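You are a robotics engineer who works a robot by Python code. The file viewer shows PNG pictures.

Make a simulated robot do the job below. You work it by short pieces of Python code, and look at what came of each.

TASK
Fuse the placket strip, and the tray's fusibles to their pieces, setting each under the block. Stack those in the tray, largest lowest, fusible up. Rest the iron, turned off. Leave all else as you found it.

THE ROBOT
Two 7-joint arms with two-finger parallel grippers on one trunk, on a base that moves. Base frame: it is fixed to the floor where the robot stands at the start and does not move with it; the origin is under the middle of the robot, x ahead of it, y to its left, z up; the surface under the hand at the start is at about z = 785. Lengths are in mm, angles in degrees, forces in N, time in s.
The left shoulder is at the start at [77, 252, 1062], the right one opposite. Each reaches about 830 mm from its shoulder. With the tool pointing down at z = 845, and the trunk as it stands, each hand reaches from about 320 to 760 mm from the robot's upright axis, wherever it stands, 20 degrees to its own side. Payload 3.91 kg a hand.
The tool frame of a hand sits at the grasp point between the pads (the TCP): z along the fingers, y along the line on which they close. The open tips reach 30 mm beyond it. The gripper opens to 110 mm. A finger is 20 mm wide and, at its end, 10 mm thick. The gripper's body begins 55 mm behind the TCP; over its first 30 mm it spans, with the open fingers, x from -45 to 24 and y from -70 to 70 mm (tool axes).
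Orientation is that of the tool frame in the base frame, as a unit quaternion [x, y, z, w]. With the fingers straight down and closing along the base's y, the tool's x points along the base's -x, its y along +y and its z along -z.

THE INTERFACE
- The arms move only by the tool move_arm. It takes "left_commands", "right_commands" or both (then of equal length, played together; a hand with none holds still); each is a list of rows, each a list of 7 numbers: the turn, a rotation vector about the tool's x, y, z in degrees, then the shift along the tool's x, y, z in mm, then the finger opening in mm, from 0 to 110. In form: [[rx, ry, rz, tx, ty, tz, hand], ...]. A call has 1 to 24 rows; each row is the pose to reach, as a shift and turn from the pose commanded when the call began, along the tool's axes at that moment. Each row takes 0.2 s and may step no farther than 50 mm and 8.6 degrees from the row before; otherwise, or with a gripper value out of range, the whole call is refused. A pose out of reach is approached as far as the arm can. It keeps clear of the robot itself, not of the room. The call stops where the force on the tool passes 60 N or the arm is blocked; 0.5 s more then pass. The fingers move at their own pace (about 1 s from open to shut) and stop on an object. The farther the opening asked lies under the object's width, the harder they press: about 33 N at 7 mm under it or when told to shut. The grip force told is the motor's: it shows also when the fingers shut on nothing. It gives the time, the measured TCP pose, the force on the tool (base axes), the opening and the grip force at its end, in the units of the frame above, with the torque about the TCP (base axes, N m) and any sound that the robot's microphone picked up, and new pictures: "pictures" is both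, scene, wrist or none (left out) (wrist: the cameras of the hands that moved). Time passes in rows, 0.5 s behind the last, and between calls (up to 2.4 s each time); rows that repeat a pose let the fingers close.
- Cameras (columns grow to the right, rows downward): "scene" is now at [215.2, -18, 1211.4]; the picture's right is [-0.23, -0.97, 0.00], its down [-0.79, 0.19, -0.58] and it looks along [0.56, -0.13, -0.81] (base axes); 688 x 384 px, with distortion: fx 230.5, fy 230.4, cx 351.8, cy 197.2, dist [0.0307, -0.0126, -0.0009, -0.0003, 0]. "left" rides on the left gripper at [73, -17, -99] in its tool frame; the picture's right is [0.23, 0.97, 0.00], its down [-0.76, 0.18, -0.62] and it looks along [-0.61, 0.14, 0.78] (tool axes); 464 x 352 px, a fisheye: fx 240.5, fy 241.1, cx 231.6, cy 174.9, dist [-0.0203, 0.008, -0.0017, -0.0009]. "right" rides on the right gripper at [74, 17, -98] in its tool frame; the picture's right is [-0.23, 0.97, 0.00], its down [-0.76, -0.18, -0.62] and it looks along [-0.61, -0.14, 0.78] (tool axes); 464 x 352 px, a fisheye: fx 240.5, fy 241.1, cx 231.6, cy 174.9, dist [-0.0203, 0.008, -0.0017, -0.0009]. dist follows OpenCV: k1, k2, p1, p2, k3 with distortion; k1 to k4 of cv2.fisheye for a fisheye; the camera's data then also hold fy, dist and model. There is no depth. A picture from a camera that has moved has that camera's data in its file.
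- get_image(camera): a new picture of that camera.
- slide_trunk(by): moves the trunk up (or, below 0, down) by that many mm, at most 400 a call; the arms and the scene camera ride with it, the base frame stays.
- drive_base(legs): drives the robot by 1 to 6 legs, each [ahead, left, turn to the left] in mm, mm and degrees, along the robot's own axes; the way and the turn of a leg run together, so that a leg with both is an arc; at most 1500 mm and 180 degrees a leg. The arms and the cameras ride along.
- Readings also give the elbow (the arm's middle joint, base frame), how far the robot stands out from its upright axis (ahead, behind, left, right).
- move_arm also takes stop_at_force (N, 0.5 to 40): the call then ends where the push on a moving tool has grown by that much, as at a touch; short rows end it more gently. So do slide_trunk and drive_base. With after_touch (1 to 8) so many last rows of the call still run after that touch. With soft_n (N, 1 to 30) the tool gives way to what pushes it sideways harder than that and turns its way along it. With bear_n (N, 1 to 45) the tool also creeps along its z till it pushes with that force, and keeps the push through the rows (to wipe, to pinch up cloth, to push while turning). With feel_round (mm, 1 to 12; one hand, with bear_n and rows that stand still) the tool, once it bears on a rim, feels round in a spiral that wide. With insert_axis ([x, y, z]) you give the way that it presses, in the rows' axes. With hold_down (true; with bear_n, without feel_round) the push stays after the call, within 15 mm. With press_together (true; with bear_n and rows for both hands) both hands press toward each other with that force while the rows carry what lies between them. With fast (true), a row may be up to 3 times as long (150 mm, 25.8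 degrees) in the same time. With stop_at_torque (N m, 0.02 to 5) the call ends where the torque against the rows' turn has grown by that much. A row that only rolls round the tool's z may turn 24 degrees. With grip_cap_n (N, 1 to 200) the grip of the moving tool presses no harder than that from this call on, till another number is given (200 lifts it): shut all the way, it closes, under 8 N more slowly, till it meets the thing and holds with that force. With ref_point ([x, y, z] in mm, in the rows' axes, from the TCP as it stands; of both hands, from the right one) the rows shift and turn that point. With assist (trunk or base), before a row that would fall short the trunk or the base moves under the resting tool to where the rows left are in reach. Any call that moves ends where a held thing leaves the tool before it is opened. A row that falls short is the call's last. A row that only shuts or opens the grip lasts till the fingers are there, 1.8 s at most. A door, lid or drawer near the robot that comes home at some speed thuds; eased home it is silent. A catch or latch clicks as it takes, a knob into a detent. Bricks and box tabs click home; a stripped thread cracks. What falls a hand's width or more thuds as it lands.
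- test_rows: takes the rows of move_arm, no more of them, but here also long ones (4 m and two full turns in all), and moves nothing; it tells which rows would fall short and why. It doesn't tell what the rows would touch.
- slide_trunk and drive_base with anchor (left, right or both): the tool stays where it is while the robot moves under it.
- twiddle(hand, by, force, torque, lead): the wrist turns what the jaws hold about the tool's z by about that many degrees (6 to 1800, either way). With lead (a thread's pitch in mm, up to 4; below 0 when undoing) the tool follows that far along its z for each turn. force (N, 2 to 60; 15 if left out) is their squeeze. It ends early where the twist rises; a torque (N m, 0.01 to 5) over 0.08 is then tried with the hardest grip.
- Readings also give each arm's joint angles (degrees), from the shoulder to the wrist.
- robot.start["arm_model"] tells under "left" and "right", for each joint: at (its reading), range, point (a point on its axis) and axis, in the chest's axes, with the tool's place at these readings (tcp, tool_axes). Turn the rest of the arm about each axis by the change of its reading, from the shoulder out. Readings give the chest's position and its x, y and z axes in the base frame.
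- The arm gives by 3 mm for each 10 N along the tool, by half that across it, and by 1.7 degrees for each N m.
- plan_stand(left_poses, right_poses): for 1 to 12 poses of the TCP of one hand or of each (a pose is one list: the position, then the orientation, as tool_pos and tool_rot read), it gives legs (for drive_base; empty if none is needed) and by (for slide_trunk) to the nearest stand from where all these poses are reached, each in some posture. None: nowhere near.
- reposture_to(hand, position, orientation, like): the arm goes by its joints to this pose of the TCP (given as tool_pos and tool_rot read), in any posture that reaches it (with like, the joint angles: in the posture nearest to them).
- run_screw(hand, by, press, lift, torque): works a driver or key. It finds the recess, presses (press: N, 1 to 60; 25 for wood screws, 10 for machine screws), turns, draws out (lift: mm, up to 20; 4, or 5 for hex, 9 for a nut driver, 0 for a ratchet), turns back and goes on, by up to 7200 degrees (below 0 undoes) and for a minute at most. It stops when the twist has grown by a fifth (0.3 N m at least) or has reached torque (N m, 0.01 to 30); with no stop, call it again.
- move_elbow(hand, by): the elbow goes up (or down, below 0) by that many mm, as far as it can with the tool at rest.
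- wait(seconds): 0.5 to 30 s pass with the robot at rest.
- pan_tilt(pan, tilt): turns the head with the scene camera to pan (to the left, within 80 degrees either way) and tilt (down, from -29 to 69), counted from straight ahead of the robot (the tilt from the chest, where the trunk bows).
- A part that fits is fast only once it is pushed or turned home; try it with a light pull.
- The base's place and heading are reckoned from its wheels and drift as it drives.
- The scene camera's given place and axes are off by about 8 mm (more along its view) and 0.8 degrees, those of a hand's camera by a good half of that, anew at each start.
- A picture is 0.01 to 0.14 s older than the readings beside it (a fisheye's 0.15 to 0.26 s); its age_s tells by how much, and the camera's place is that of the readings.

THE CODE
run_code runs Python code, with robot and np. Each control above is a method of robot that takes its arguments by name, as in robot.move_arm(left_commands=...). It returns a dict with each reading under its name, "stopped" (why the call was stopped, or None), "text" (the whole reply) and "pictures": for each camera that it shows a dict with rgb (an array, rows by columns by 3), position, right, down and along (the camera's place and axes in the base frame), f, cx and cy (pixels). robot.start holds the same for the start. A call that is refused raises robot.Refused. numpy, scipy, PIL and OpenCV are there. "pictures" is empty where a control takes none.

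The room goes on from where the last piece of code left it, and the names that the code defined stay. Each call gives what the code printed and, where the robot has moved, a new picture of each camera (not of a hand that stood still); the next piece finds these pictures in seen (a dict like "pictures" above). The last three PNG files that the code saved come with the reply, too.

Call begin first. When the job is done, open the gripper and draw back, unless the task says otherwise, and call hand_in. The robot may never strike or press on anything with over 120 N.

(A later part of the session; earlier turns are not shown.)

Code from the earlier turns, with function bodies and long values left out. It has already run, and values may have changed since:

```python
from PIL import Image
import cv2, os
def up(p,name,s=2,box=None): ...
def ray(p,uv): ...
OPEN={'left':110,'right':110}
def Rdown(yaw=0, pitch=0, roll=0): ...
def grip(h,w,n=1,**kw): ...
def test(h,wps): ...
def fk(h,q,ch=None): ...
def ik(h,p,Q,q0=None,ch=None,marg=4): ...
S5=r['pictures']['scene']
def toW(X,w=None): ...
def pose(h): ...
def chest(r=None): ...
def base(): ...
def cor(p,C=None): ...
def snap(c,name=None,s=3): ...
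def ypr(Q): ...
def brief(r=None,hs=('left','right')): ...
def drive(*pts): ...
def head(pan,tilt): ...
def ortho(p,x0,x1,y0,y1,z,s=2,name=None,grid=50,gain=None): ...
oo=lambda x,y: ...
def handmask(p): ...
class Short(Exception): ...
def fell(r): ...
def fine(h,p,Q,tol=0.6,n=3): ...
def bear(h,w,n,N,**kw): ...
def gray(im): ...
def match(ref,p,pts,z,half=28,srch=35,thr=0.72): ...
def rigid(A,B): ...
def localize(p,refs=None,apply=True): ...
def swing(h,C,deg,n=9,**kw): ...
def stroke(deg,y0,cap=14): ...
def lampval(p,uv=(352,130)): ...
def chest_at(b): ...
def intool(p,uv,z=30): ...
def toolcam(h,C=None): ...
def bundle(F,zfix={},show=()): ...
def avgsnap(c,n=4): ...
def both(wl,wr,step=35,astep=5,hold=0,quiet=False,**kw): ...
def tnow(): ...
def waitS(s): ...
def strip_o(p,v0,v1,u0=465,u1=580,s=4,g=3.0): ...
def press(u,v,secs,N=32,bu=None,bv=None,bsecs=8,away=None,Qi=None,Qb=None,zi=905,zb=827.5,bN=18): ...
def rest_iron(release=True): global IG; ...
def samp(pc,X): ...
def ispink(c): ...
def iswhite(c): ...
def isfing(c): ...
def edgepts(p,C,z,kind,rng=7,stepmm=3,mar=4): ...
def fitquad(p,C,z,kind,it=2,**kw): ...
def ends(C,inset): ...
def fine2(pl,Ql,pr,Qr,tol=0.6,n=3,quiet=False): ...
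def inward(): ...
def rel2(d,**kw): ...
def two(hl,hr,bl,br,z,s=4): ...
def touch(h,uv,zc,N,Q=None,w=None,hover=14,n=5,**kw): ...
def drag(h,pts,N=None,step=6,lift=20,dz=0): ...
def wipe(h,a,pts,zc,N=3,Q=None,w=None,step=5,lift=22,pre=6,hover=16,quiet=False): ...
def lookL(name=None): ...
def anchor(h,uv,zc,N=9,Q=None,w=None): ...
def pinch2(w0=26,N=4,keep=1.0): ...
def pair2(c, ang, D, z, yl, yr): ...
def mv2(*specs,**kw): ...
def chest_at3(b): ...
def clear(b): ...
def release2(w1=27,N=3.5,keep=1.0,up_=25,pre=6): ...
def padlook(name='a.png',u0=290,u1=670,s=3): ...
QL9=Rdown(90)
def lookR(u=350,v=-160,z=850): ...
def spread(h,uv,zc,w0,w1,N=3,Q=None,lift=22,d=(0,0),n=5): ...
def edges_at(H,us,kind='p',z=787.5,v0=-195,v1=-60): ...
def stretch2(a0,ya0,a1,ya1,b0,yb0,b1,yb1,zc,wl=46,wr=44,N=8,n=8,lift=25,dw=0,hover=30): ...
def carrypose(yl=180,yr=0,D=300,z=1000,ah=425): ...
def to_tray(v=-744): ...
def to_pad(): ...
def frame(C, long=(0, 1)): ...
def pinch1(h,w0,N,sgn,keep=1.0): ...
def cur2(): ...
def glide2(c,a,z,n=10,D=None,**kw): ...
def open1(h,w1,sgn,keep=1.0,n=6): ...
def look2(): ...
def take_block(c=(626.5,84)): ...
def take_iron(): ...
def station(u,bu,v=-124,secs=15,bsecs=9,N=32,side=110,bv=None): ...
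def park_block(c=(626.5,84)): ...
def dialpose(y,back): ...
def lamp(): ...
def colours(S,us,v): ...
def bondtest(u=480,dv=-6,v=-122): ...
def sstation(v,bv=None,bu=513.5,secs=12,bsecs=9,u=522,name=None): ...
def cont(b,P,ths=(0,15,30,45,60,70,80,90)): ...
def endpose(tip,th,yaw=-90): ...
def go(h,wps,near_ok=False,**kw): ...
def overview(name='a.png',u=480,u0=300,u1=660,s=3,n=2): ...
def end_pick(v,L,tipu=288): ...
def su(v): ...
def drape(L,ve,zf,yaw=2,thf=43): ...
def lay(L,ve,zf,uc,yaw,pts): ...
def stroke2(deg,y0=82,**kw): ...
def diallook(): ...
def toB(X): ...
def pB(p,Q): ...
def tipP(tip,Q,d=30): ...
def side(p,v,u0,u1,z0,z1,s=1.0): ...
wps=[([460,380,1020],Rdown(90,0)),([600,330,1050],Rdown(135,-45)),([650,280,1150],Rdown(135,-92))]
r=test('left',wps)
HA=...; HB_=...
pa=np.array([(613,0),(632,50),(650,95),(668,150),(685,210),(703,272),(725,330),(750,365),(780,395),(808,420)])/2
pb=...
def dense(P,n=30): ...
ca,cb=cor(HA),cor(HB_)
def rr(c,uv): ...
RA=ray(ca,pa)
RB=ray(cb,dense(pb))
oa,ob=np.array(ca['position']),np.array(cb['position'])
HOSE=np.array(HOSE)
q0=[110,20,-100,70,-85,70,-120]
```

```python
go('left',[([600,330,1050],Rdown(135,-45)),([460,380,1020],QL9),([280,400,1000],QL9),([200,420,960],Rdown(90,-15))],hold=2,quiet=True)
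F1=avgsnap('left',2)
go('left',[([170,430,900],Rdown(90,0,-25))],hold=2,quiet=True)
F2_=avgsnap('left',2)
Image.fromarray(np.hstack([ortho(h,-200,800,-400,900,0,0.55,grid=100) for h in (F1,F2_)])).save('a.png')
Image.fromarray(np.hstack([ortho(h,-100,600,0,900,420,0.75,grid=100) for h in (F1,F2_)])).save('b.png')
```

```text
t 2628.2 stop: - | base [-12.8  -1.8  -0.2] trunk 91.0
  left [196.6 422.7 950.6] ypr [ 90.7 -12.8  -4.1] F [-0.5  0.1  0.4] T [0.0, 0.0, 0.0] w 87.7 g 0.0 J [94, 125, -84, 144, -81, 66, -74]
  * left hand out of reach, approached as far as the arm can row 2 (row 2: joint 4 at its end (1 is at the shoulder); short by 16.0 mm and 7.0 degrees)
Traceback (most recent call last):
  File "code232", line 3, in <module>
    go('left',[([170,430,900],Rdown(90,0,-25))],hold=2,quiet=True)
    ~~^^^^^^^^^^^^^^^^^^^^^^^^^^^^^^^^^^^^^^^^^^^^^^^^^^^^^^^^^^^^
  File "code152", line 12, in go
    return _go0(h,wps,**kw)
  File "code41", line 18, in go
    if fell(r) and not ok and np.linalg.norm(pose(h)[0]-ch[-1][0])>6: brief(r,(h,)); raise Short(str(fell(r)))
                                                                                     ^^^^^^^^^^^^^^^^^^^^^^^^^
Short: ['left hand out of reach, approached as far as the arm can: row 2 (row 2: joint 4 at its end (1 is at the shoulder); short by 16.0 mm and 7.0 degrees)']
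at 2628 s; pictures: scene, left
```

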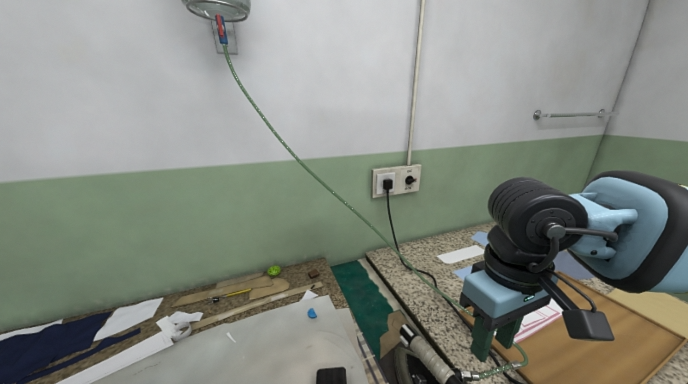

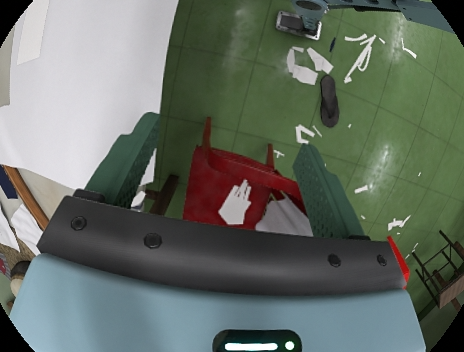

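```python
F2_=snap('left')
Image.fromarray(np.hstack([ortho(h,-500,600,-300,1000,0,0.55,grid=100) for h in (F1,F2_)])).save('a.png')
for k in ['L0','L1','L2','L3','L4','L5','L6','L7','LP1','LP2','LP3']:
    d=globals()[k]; print(k,np.round(d['position']),np.round(d['along'],2),d.get('t'))
```

```text
L0 [ 340.  110. 1163.] [ 0.6  0.1 -0.8] None
L1 [ 342.  110. 1284.] [ 0.6  0.1 -0.8] None
L2 [ 404.  245. 1130.] [ 0.6  0.7 -0.4] None
L3 [486. 238. 999.] [ 0.6 -0.  -0.8] None
L4 [ 303.   39. 1118.] [-0.6  0.2 -0.8] None
L5 [ 308. -286. 1050.] [ 0.6  0.1 -0.8] 178.5
L6 [ 394. -394. 1048.] [-0.   0.6 -0.8] 181.6
L7 [ 367. -374.  995.] [-0.1 -0.  -1. ] 183.3
LP1 [435. -47. 963.] [ 0.   0.6 -0.8] 358.8
LP2 [ 402. -156.  977.] [ 0.   0.6 -0.8] 360.0
LP3 [486. 143. 977.] [ 0.   0.6 -0.8] 405.1
at 2628 s; pictures: a.png
```

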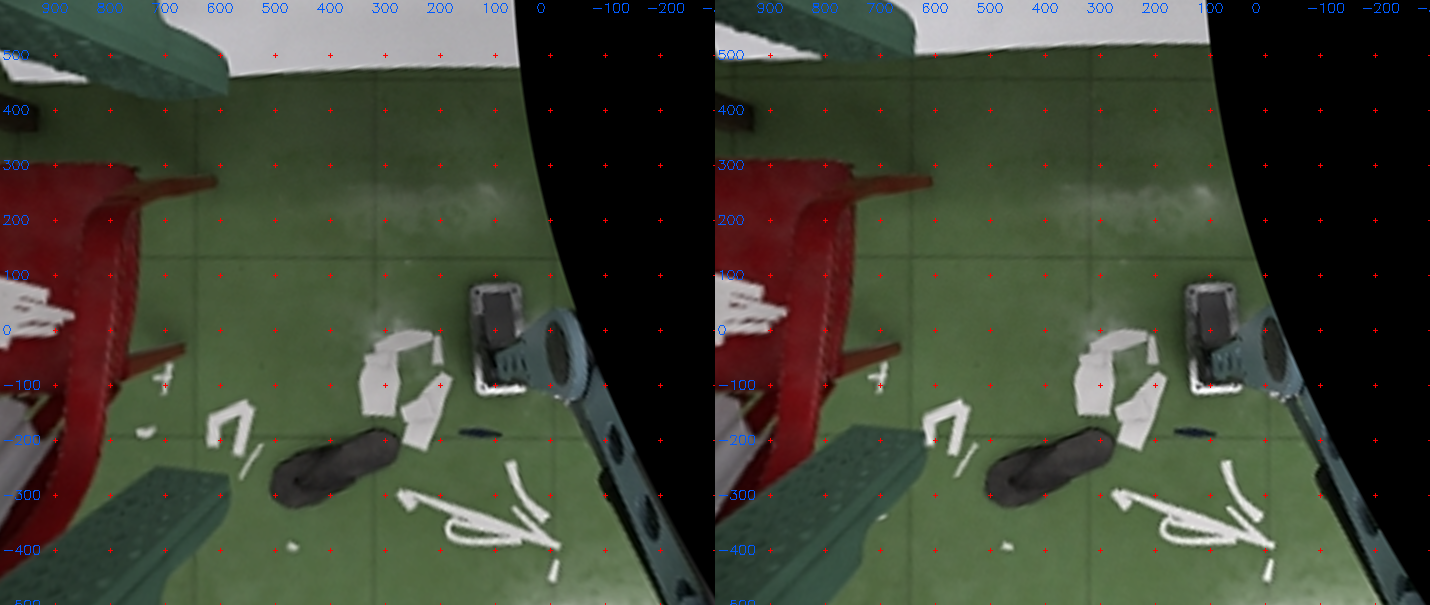

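```python
go('left',[([320,390,1020],QL9)],quiet=True)
head(-15,46)
t0=tnow(); drive((115,0,0)); print(tnow()-t0)
t0=tnow(); drive((115,175,0)); print(tnow()-t0)
p=snap('scene'); localize(p); print(base())
t0=tnow(); drive((160,175,0)); print(tnow()-t0)
```

```text
t 2632.6 stop: - | base [123.9  -1.2   0.4] trunk 93.0
  left [ 446.9  393.4 1019.7] ypr [89.9 -0.1 -0.2] F [-0.4  0.5 -0.4] T [-0.02, 0.0, 0.02] w 87.7 g 0.1 J [93, 90, -58, 133, -83, 97, -46]
  right [ 471.6 -325.8 1060.5] ypr [ 0.2 -0.1  0. ] F [-0.5  0.3  0.4] T [0.01, -0.01, 0.01] w 39.7 g 0.0 J [142, 75, -102, 132, -74, 96, -123]
1.900000000000091
t 2635.2 stop: - | base [114.9 177.    0. ] trunk 93.0
  left [ 443.   571.5 1020. ] ypr [89.6 -0.2 -0.2] F [ 0.3 -0.2  0.7] T [-0.01, 0.01, 0.0] w 87.7 g 0.0 J [93, 90, -58, 133, -83, 97, -46]
  right [ 462.2 -148.1 1061.3] ypr [-0.2 -0.   0. ] F [ 0.2  0.1 -0.3] T [-0.03, -0.01, 0.03] w 39.7 g 0.0 J [142, 75, -102, 132, -74, 96, -123]
2.599999999999909
localize: 60/69, rms 1.1, turn -0.28, shift [-3.3 -4.1] at [661.9 -38.6]
[112.7 175.6  -0.3]
t 2636.4 stop: - | base [158.1 176.   -0.4] trunk 93.0
  left [ 488.7  568.4 1018.9] ypr [89.8 -0.2 -0.2] F [ 0.3 -0.3  0.8] T [0.01, 0.03, 0.0] w 87.7 g 0.1 J [93, 90, -58, 133, -83, 97, -46]
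  right [ 509.  -152.4 1061.5] ypr [-0.1 -0.1  0.1] F [ 1.1 -0.4 -0.4] T [0.0, 0.04, 0.02] w 39.7 g 0.0 J [142, 75, -102, 132, -74, 96, -123]
1.2000000000002728
at 2636 s; pictures: scene, right, left
```

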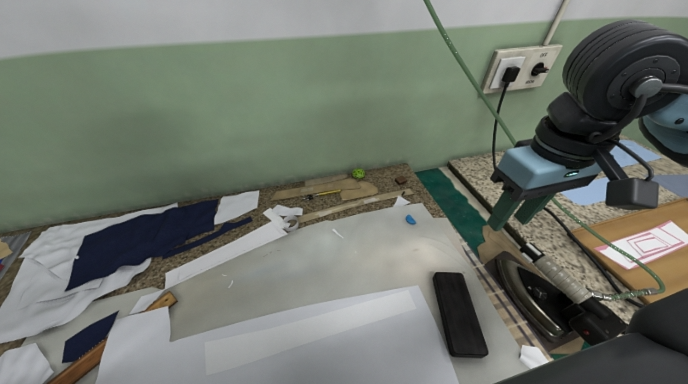

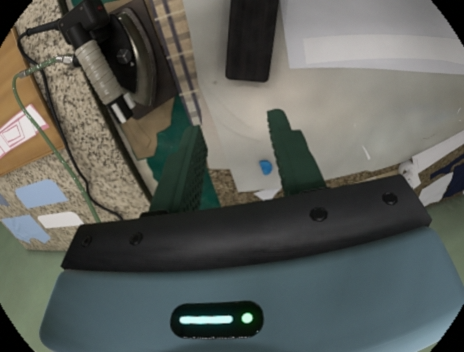

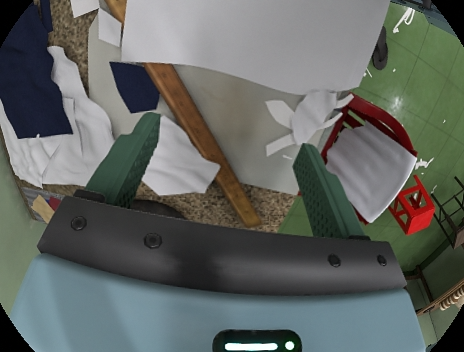

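```python
t0=tnow(); drive((195,175,0)); print(tnow()-t0)
p=avgsnap('scene',2); localize(p); print(base())
OPEN['right']=50
wps=[([650,-110,980],Rdown(-5,5)),([820,-125,900],Rdown(-10,28))]
r=test('right',wps)
if 'every row' in r['text']:
    go('right',wps,hold=2,step=25)
    K1=avgsnap('right',4); up(K1,'a.png',2)
    ortho(K1,760,980,-260,0,783,4,'b.png',grid=20)
```

```text
t 2637.9 stop: - | base [192.1 171.2   0.2] trunk 93.0
  left [ 520.7  570.  1019.1] ypr [89.9 -0.2 -0.1] F [-0.  -0.5  0.2] T [-0.01, -0.02, 0.0] w 87.7 g 0.1 J [93, 90, -58, 133, -83, 97, -46]
  right [ 544.8 -150.4 1062.2] ypr [ 0. -0.  0.] F [0.  0.1 0.3] T [0.02, -0.05, 0.01] w 39.7 g 0.0 J [142, 75, -102, 132, -74, 96, -123]
1.5
localize: 52/62, rms 1.3, turn -0.02, shift [-1.  -0.4] at [685.1 -81.2]
[191.2 171.    0.2]
every row is in reach
t 2641.2 stop: - | base [191.3 171.    0.2] trunk 93.0
  right [ 819.8 -122.9  896.4] ypr [-9.9 28.   0. ] F [ 0.5  0.  -0. ] T [0.01, -0.0, -0.02] w 49.7 g 0.0 J [118, 45, -111, 91, -115, 58, -113]
at 2641 s; pictures: scene, right, left, a.png, b.png
```

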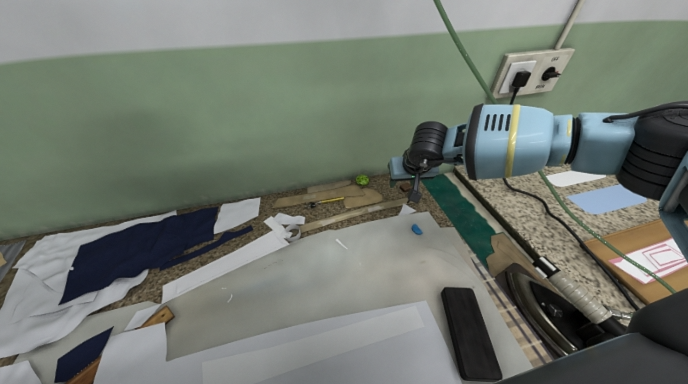

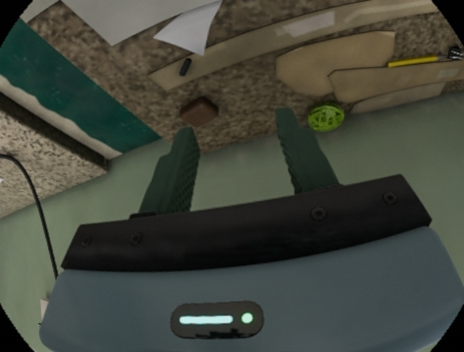

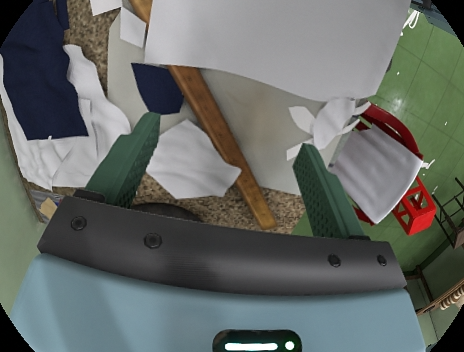

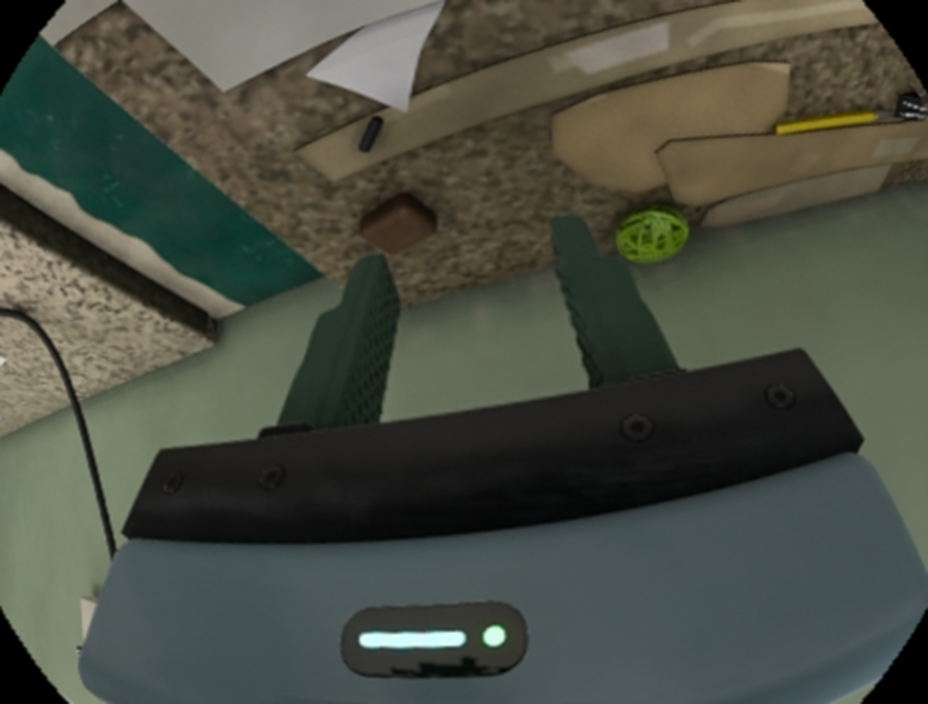

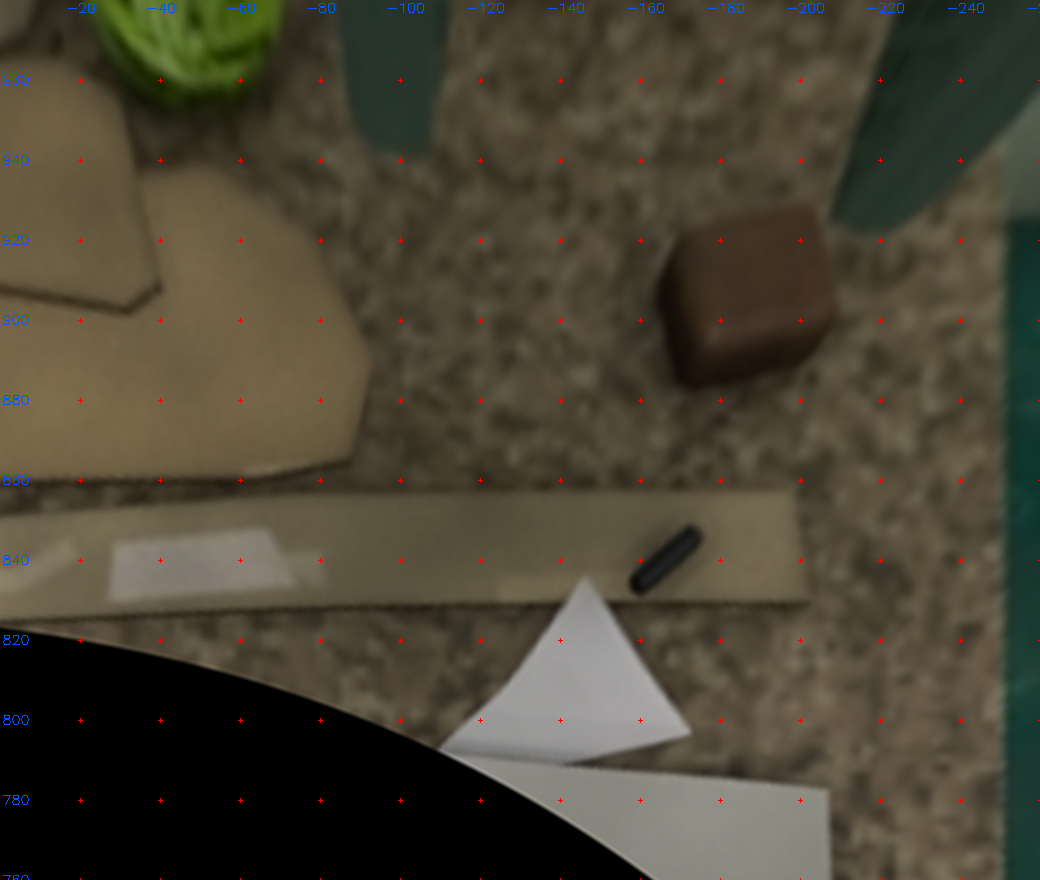

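```python
go('right',[([830,-60,900],Rdown(-10,15))],hold=2,step=25,quiet=True); K2=avgsnap('right',4)
go('right',[([840,90,905],Rdown(-5,22))],hold=2,step=25,quiet=True); K3=avgsnap('right',4)
go('right',[([850,160,905],Rdown(0,22))],hold=2,step=25,quiet=True); K4=avgsnap('right',4)
ims=[]
for k in ['S0','S2','S3','L0','L1','L3','R2','R3','V9','B1','B2','B3','B4','K3','K4']:
    d=globals()[k]
    im=ortho(d,830,960,90,230,783,2.4,grid=20); cv2.putText(im,k,(150,300),0,0.8,(255,0,0),2); ims.append(im)
ims.append(ims[0]*0)
Image.fromarray(np.vstack([np.hstack(ims[i:i+4]) for i in range(0,16,4)])).save('m1.png')
ortho(K4,770,990,-10,300,783,4,'m2.png',grid=20);
```

```text
at 2646 s; pictures: scene, right, m1.png, m2.png
```

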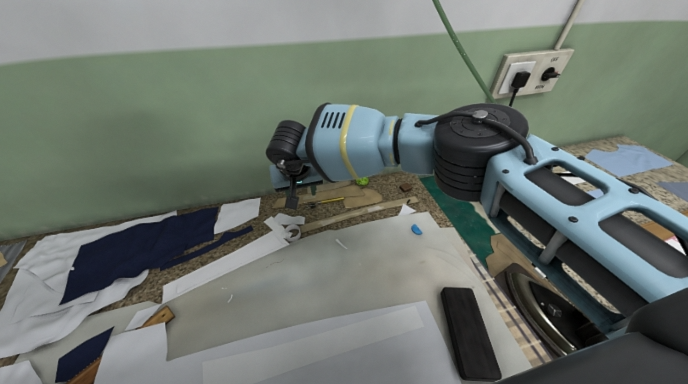

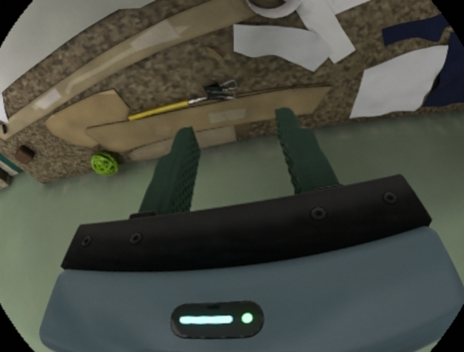

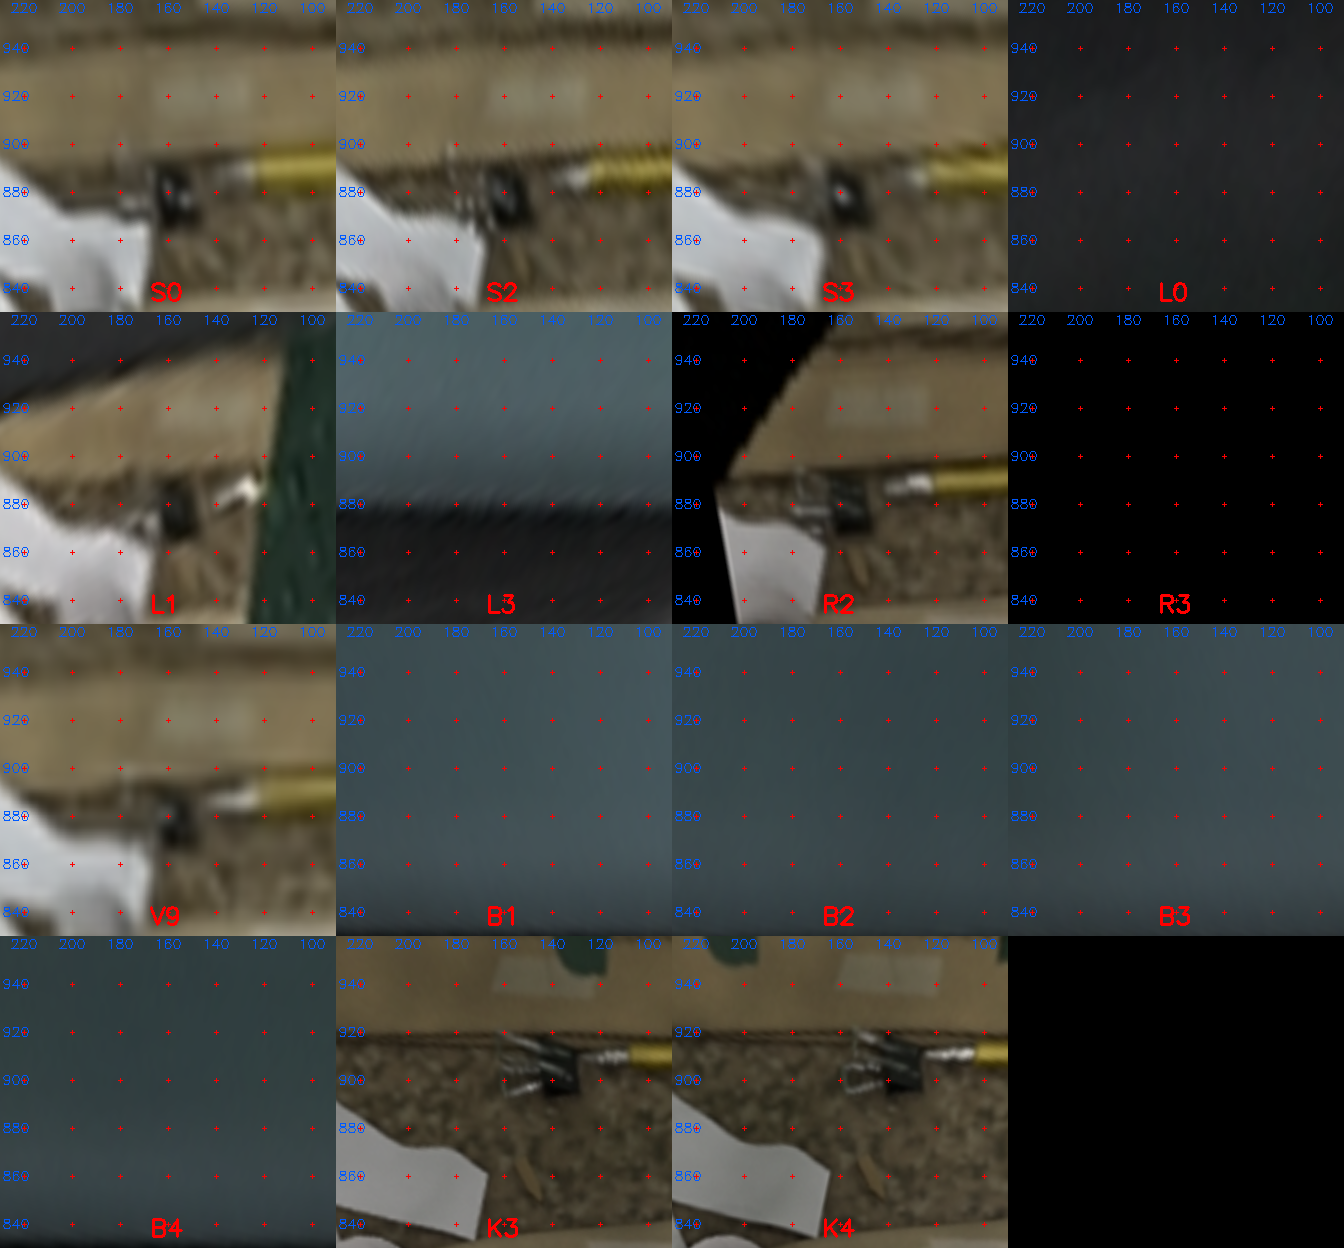

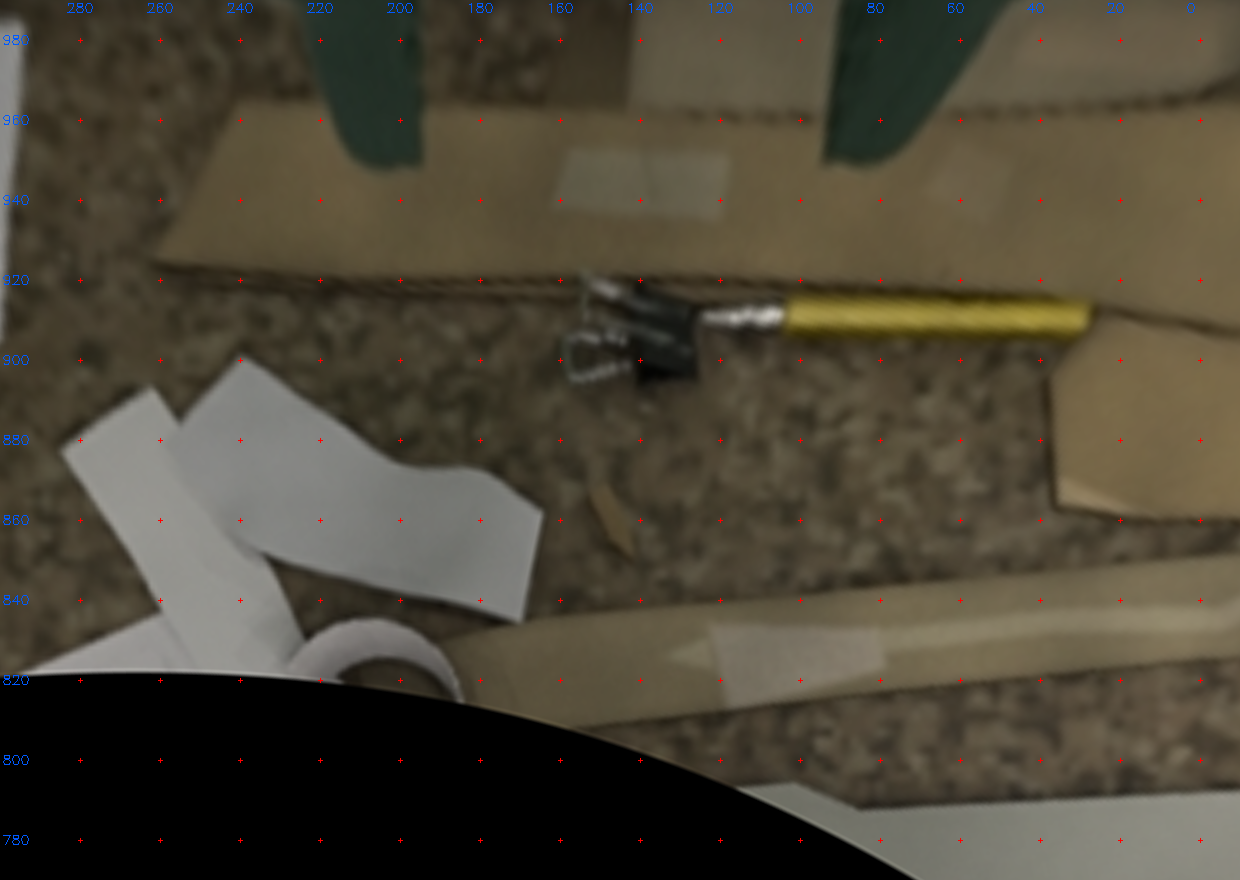

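```python
go('right',[([830,-60,905],Rdown(-10,15)),([850,-190,880],Rdown(5,18))],hold=2,step=25,quiet=True); K5=avgsnap('right',4)
def hbest(a,b,box,zs):
    out=[]
    for z in zs:
        A_,B_=[cv2.GaussianBlur(ortho(h,*box,z,2,grid=0).astype(np.float32).mean(2),(0,0),1) for h in (a,b)]
        sh,resp=cv2.phaseCorrelate(A_,B_,cv2.createHanningWindow(A_.shape[::-1],cv2.CV_32F)); out.append((z,np.round(np.array(sh)/2,1).tolist(),round(resp,2)))
    return out
print(hbest(K2,K5,(862,920,-160,-95),[776,779,782,785]))
print(hbest(K1,K5,(862,920,-160,-95),[776,779,782,785]))
Image.fromarray(np.hstack([ortho(h,780,940,-220,-100,781,4,grid=20,gain=(0,160)) for h in (K1,K2,K5)])).save('m1.png')
Image.fromarray(np.hstack([ortho(h,860,940,-220,-140,795,5.5,grid=10,gain=(0,130)) for h in (K1,K2,K5)])).save('m2.png')
for h in (K1,K2,K5): print(cor(h)['position'])
```

```text
[(776, [-6.5, 1.9], 0.54), (779, [-4.1, 2.0], 0.66), (782, [0.5, -0.6], -0.06), (785, [0.5, 2.5], 0.56)]
[(776, [-3.5, 2.6], 0.88), (779, [-0.8, 2.2], 0.18), (782, [0.1, 1.1], 0.99), (785, [1.9, 0.4], 0.63)]
[717.1 -90.2 956.4]
[742.3 -29.6 986. ]
[ 754.3 -182.9  954.3]
at 2649 s; pictures: scene, right, m1.png, m2.png
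```

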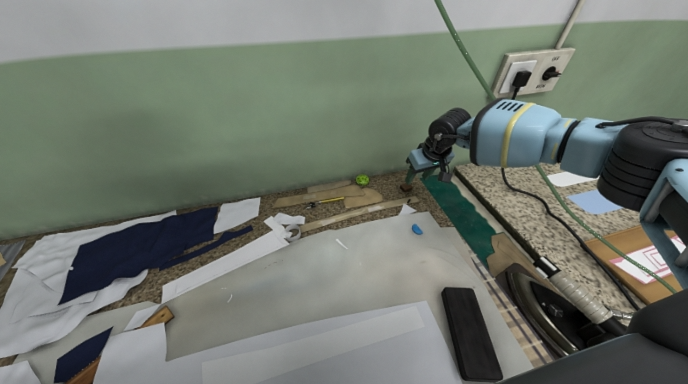

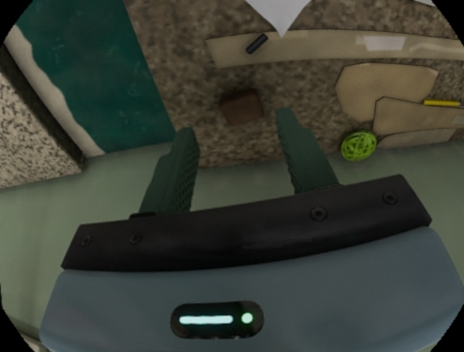

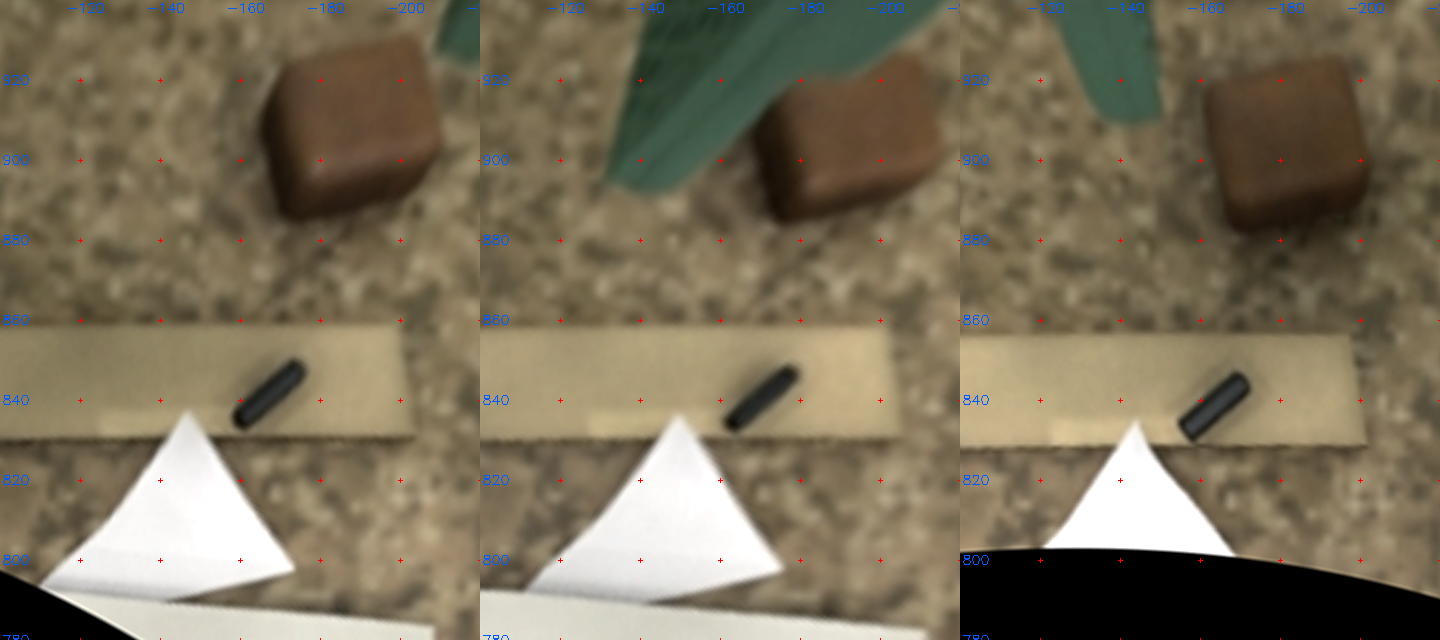

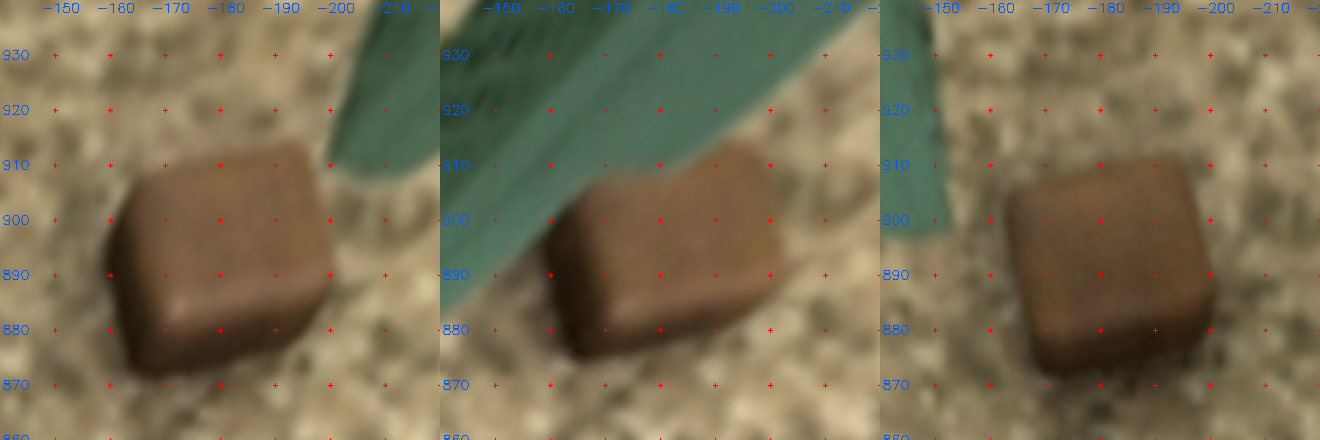

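```python
OPEN['right']=50
Q=Rdown(14,18)
wps=[tipP((888,-184,830),Q),tipP((894,-182.5,803),Q),tipP((897,-181.7,788),Q)]
r=test('right',wps+[tipP((913,-110.5,788),Rdown(0,18))]); assert 'every row' in r['text']
go('right',wps[:2],hold=2,quiet=True)
fine('right',*wps[1],tol=1.2,n=2)
Ka=snap('right')
r=go('right',wps[2:],hold=1,stop_at_force=5)
grip('right',0,3,grip_cap_n=10)
Kb=snap('right')
Image.fromarray(np.hstack([h['rgb'][30:170,130:370] for h in (Ka,Kb)]).astype(np.uint8)).resize((1440,420),Image.BICUBIC).save('a.png')
```

```text
right hand would fall short: row 1, 2, 3 (row 1: joint 7 at its end (1 is at the shoulder); short by 6.0 mm and 2.0 degrees; another posture of the arm reaches the last pose; with assist the robot looks for a place from which the rows are in reach)
Traceback (most recent call last):
  File "code238", line 4, in <module>
    r=test('right',wps+[tipP((913,-110.5,788),Rdown(0,18))]); assert 'every row' in r['text']
                                                                     ^^^^^^^^^^^^^^^^^^^^^^^^
AssertionError
at 2649 s; pictures: scene
```

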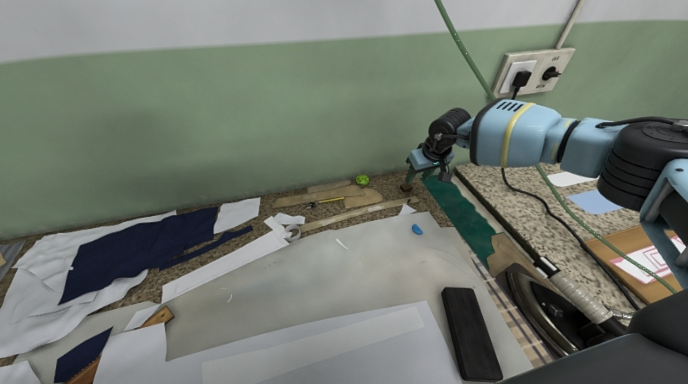

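```python
OPEN['right']=50
Q=Rdown(14,32)
wps=[tipP((884,-185,830),Q),tipP((892,-183,805),Q),tipP((897.5,-181.6,790),Q)]
r=test('right',wps+[tipP((914,-110.5,790),Rdown(0,32))]); assert 'every row' in r['text']
go('right',wps[:2],hold=2,quiet=True)
fine('right',*wps[1],tol=1.2,n=2)
Ka=snap('right')
r=go('right',wps[2:],hold=1,stop_at_force=5)
grip('right',0,3,grip_cap_n=10)
Kb=snap('right')
Image.fromarray(np.hstack([h['rgb'][30:170,130:370] for h in (Ka,Kb)]).astype(np.uint8)).resize((1440,420),Image.BICUBIC).save('a.png')
```

```text
every row is in reach
t 2650.9 stop: - | base [191.3 171.    0.2] trunk 93.0
  right [ 876.7 -187.5  830.3] ypr [14.  32.2  0.2] F [ 0.2 -0.   0.5] T [0.04, -0.04, 0.01] w 49.7 g 0.0 J [103, 45, -102, 66, -96, 37, -168]
t 2652.1 stop: - | base [191.4 171.    0.2] trunk 93.0
  right [ 882.5 -185.2  816.4] ypr [14.  32.  -0.3] F [-0.5 -0.7 -0.2] T [-0.01, -0.01, -0.02] w 49.7 g 0.0 J [102, 43, -102, 63, -96, 36, -169]
t 2653.8 stop: - | base [191.4 171.    0.2] trunk 93.0
  right [ 882.5 -185.3  816.4] ypr [14.  31.8 -0.3] F [-0.1 -0.1 -0.2] T [0.06, -0.02, -0.02] w 35.4 g 8.8 J [102, 43, -102, 63, -96, 36, -169]
at 2654 s; pictures: scene, right, a.png
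```

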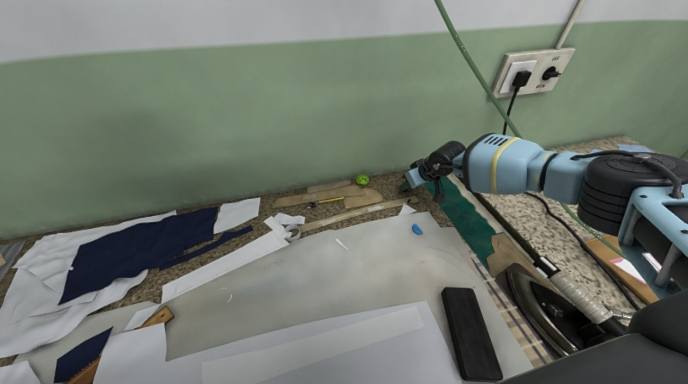

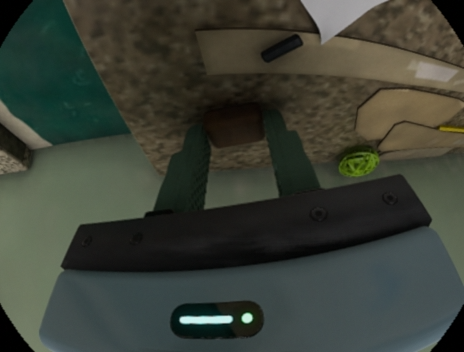

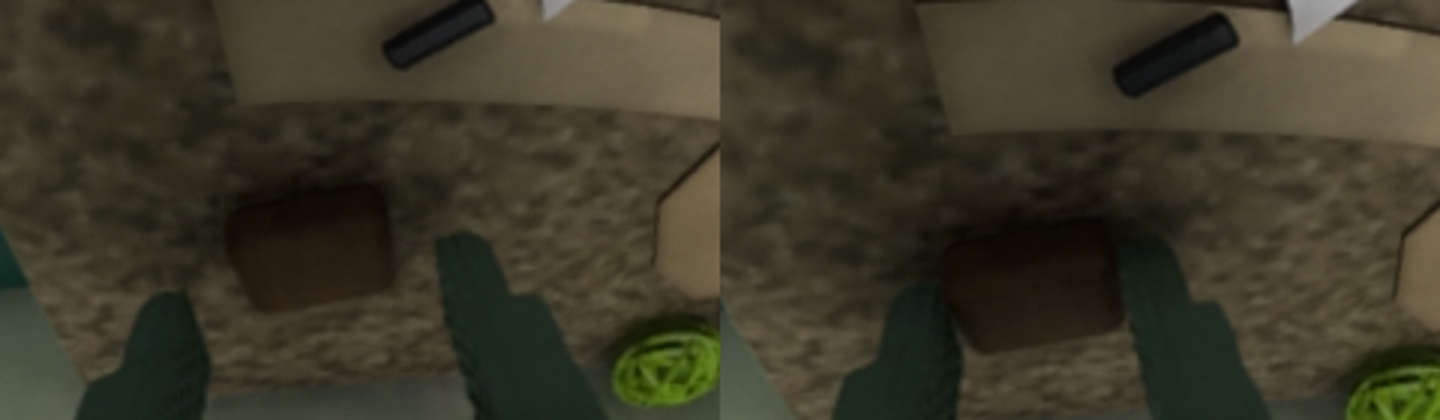

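```python
Q0_=Rdown(0,32)
go('right',[tipP((897.9,-181.4,810),Q),tipP((914,-111,810),Q0_)],step=10,astep=2,hold=2,quiet=True)
fine('right',*tipP((914,-111,798),Q0_),tol=1,n=2)
Ka=snap('right')
go('right',[tipP((914,-111,790.8),Q0_)],stop_at_force=3,hold=1)
grip('right',44,2)
go('right',[tipP((905,-111,830),Q0_),([830,-130,895],Rdown(-8,20))],step=12,hold=2,quiet=True)
K6=avgsnap('right',3)
Image.fromarray(np.hstack([ortho(h,770,960,-220,-20,783,3.4,grid=20) for h in (S5,K6)])).save('m1.png')
```

```text
t 2657.2 stop: - | base [191.3 171.    0.2] trunk 93.0
  right [ 897.8 -111.3  823.6] ypr [ 0.1 32.1  0.2] F [-0.2  0.7  0. ] T [0.02, -0.02, -0.03] w 35.4 g 9.5 J [106, 33, -107, 65, -113, 42, -133]
t 2657.9 stop: - | base [191.4 171.    0.2] trunk 93.0
  right [ 898.7 -110.4  816.6] ypr [-0.  32.  -0.4] F [-0.3  1.9  0.9] T [-0.01, 0.03, -0.01] w 35.4 g 8.6 J [105, 33, -107, 64, -113, 42, -133]
t 2658.8 stop: - | base [191.4 171.    0.2] trunk 93.0
  right [ 898.6 -110.6  816.6] ypr [-0.  31.9 -0.4] F [ 0.1 -0.   0. ] T [0.01, -0.0, -0.02] w 44.4 g 0.0 J [105, 33, -107, 64, -113, 42, -133]
at 2662 s; pictures: scene, right, m1.png
```

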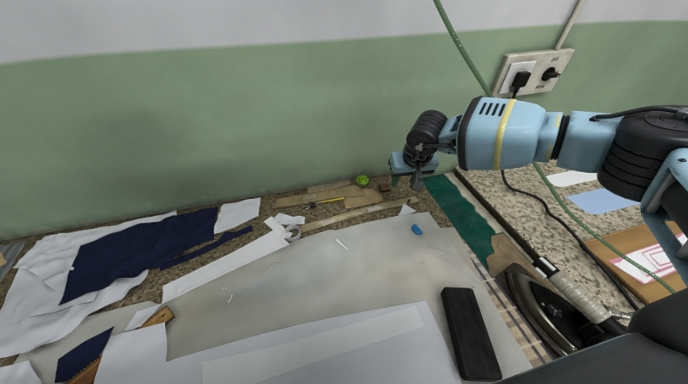

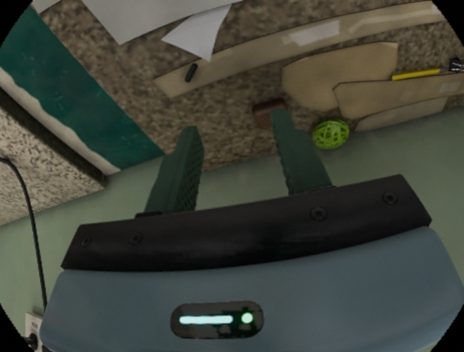

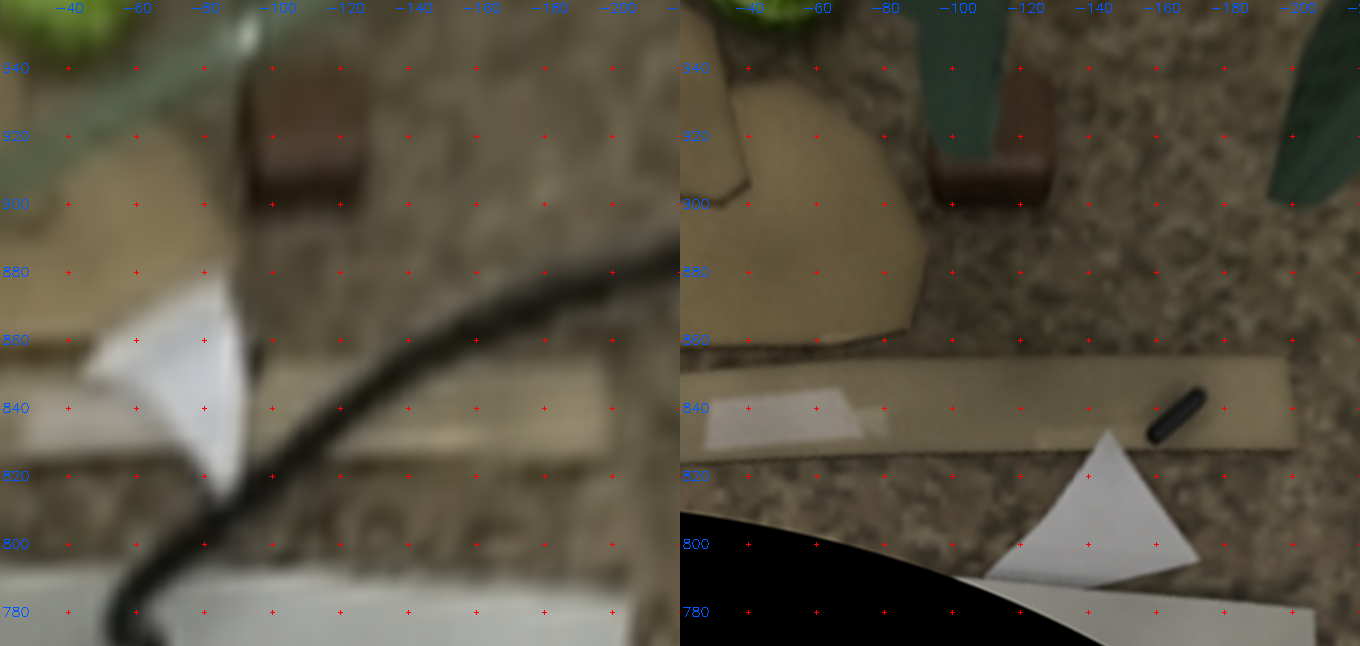

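```python
ims=[]
for k in ['S0','S2','S3','S5','L0','L1','R2','R6','R7','R8','S7','V9']:
    d=globals()[k]
    box=(800,890,-120,-35) if k not in('S7','V9') else (775,865,-160,-75)
    im=ortho(d,*box,786,4,grid=20,gain=(20,240)); cv2.putText(im,k,(250,340),0,0.8,(255,0,0),2); ims.append(im)
Image.fromarray(np.vstack([np.hstack(ims[i:i+4]) for i in range(0,12,4)])).save('m1.png')
Image.fromarray(np.hstack([ortho(h,815,860,-190,-145,787,10,grid=10,gain=(0,140)) for h in (K1,K5,Kb)])).save('m2.png')
```

```text
at 2662 s; pictures: m1.png, m2.png
```

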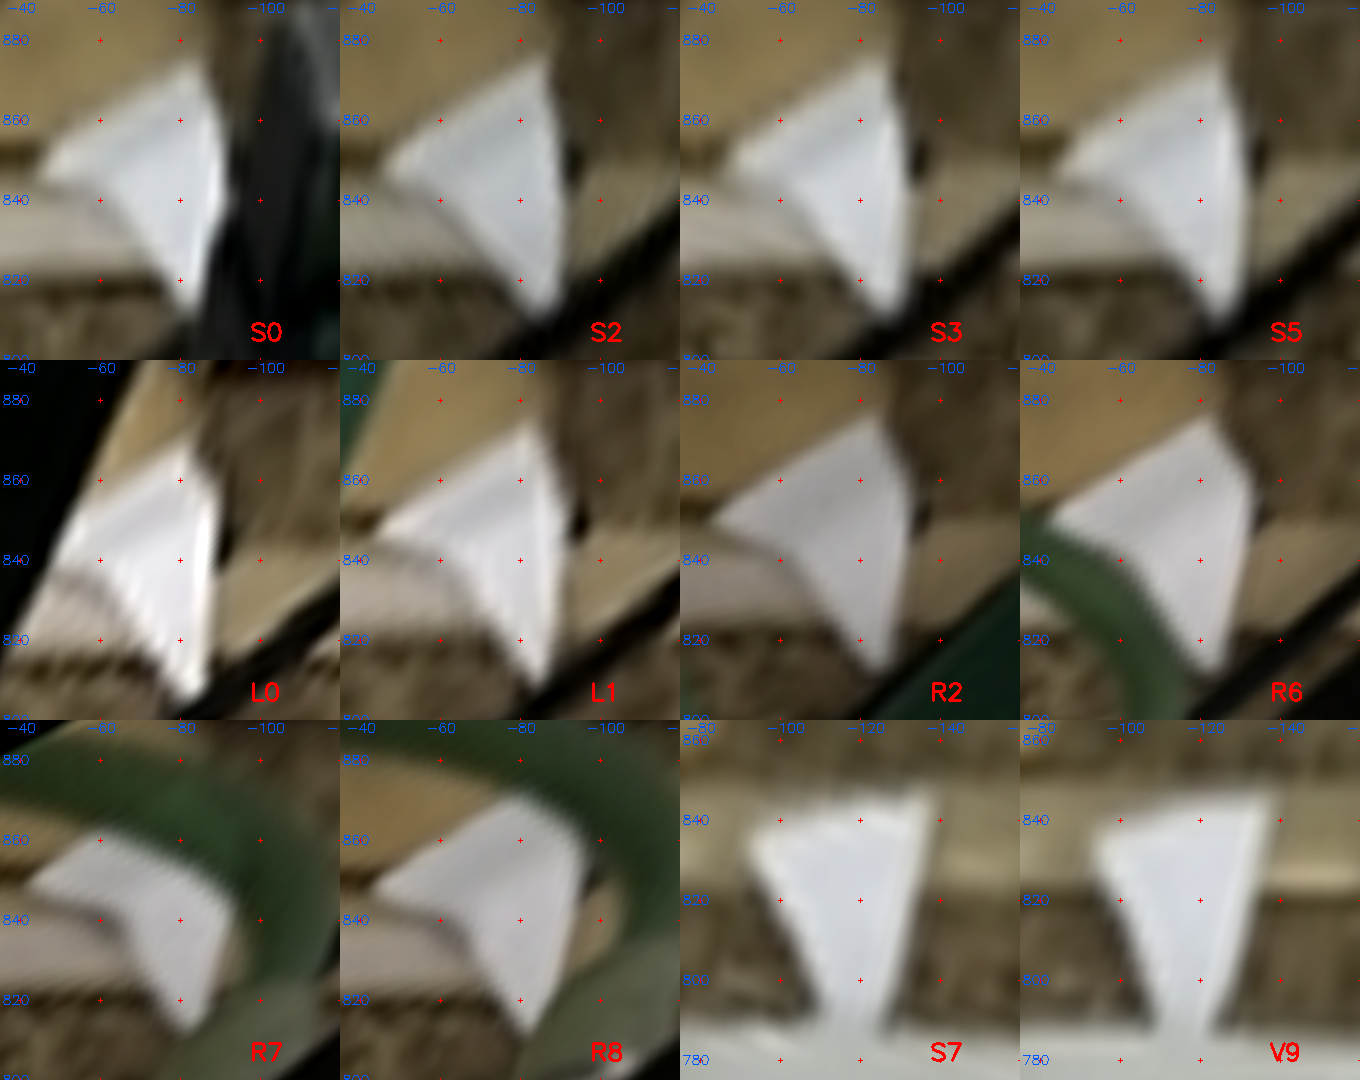

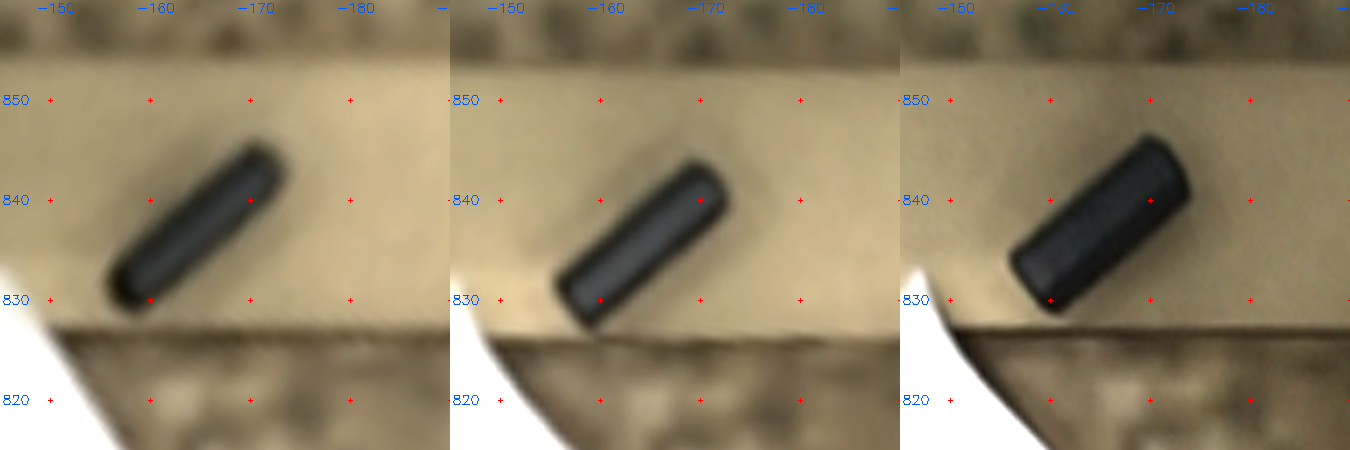

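```python
OPEN['right']=22
wps=[([835,-150,880],Rdown(-20,3))]
r=test('right',wps+[tipP((837,-164.5,785),Rdown(-50,0)),tipP((843,-85,785),Rdown(-58,0)),tipP((802,-143,783),Rdown(-20,0)),tipP((845,-80,790),Rdown(-92,0)),tipP((802,-143,783),Rdown(-180,0))])
go('right',wps,hold=2,quiet=True)
K7=avgsnap('right',4)
ortho(K7,760,880,-200,-80,784,7,'m1.png',grid=10,gain=(0,200));
```

```text
every row is in reach
at 2663 s; pictures: scene, right, m1.png
```

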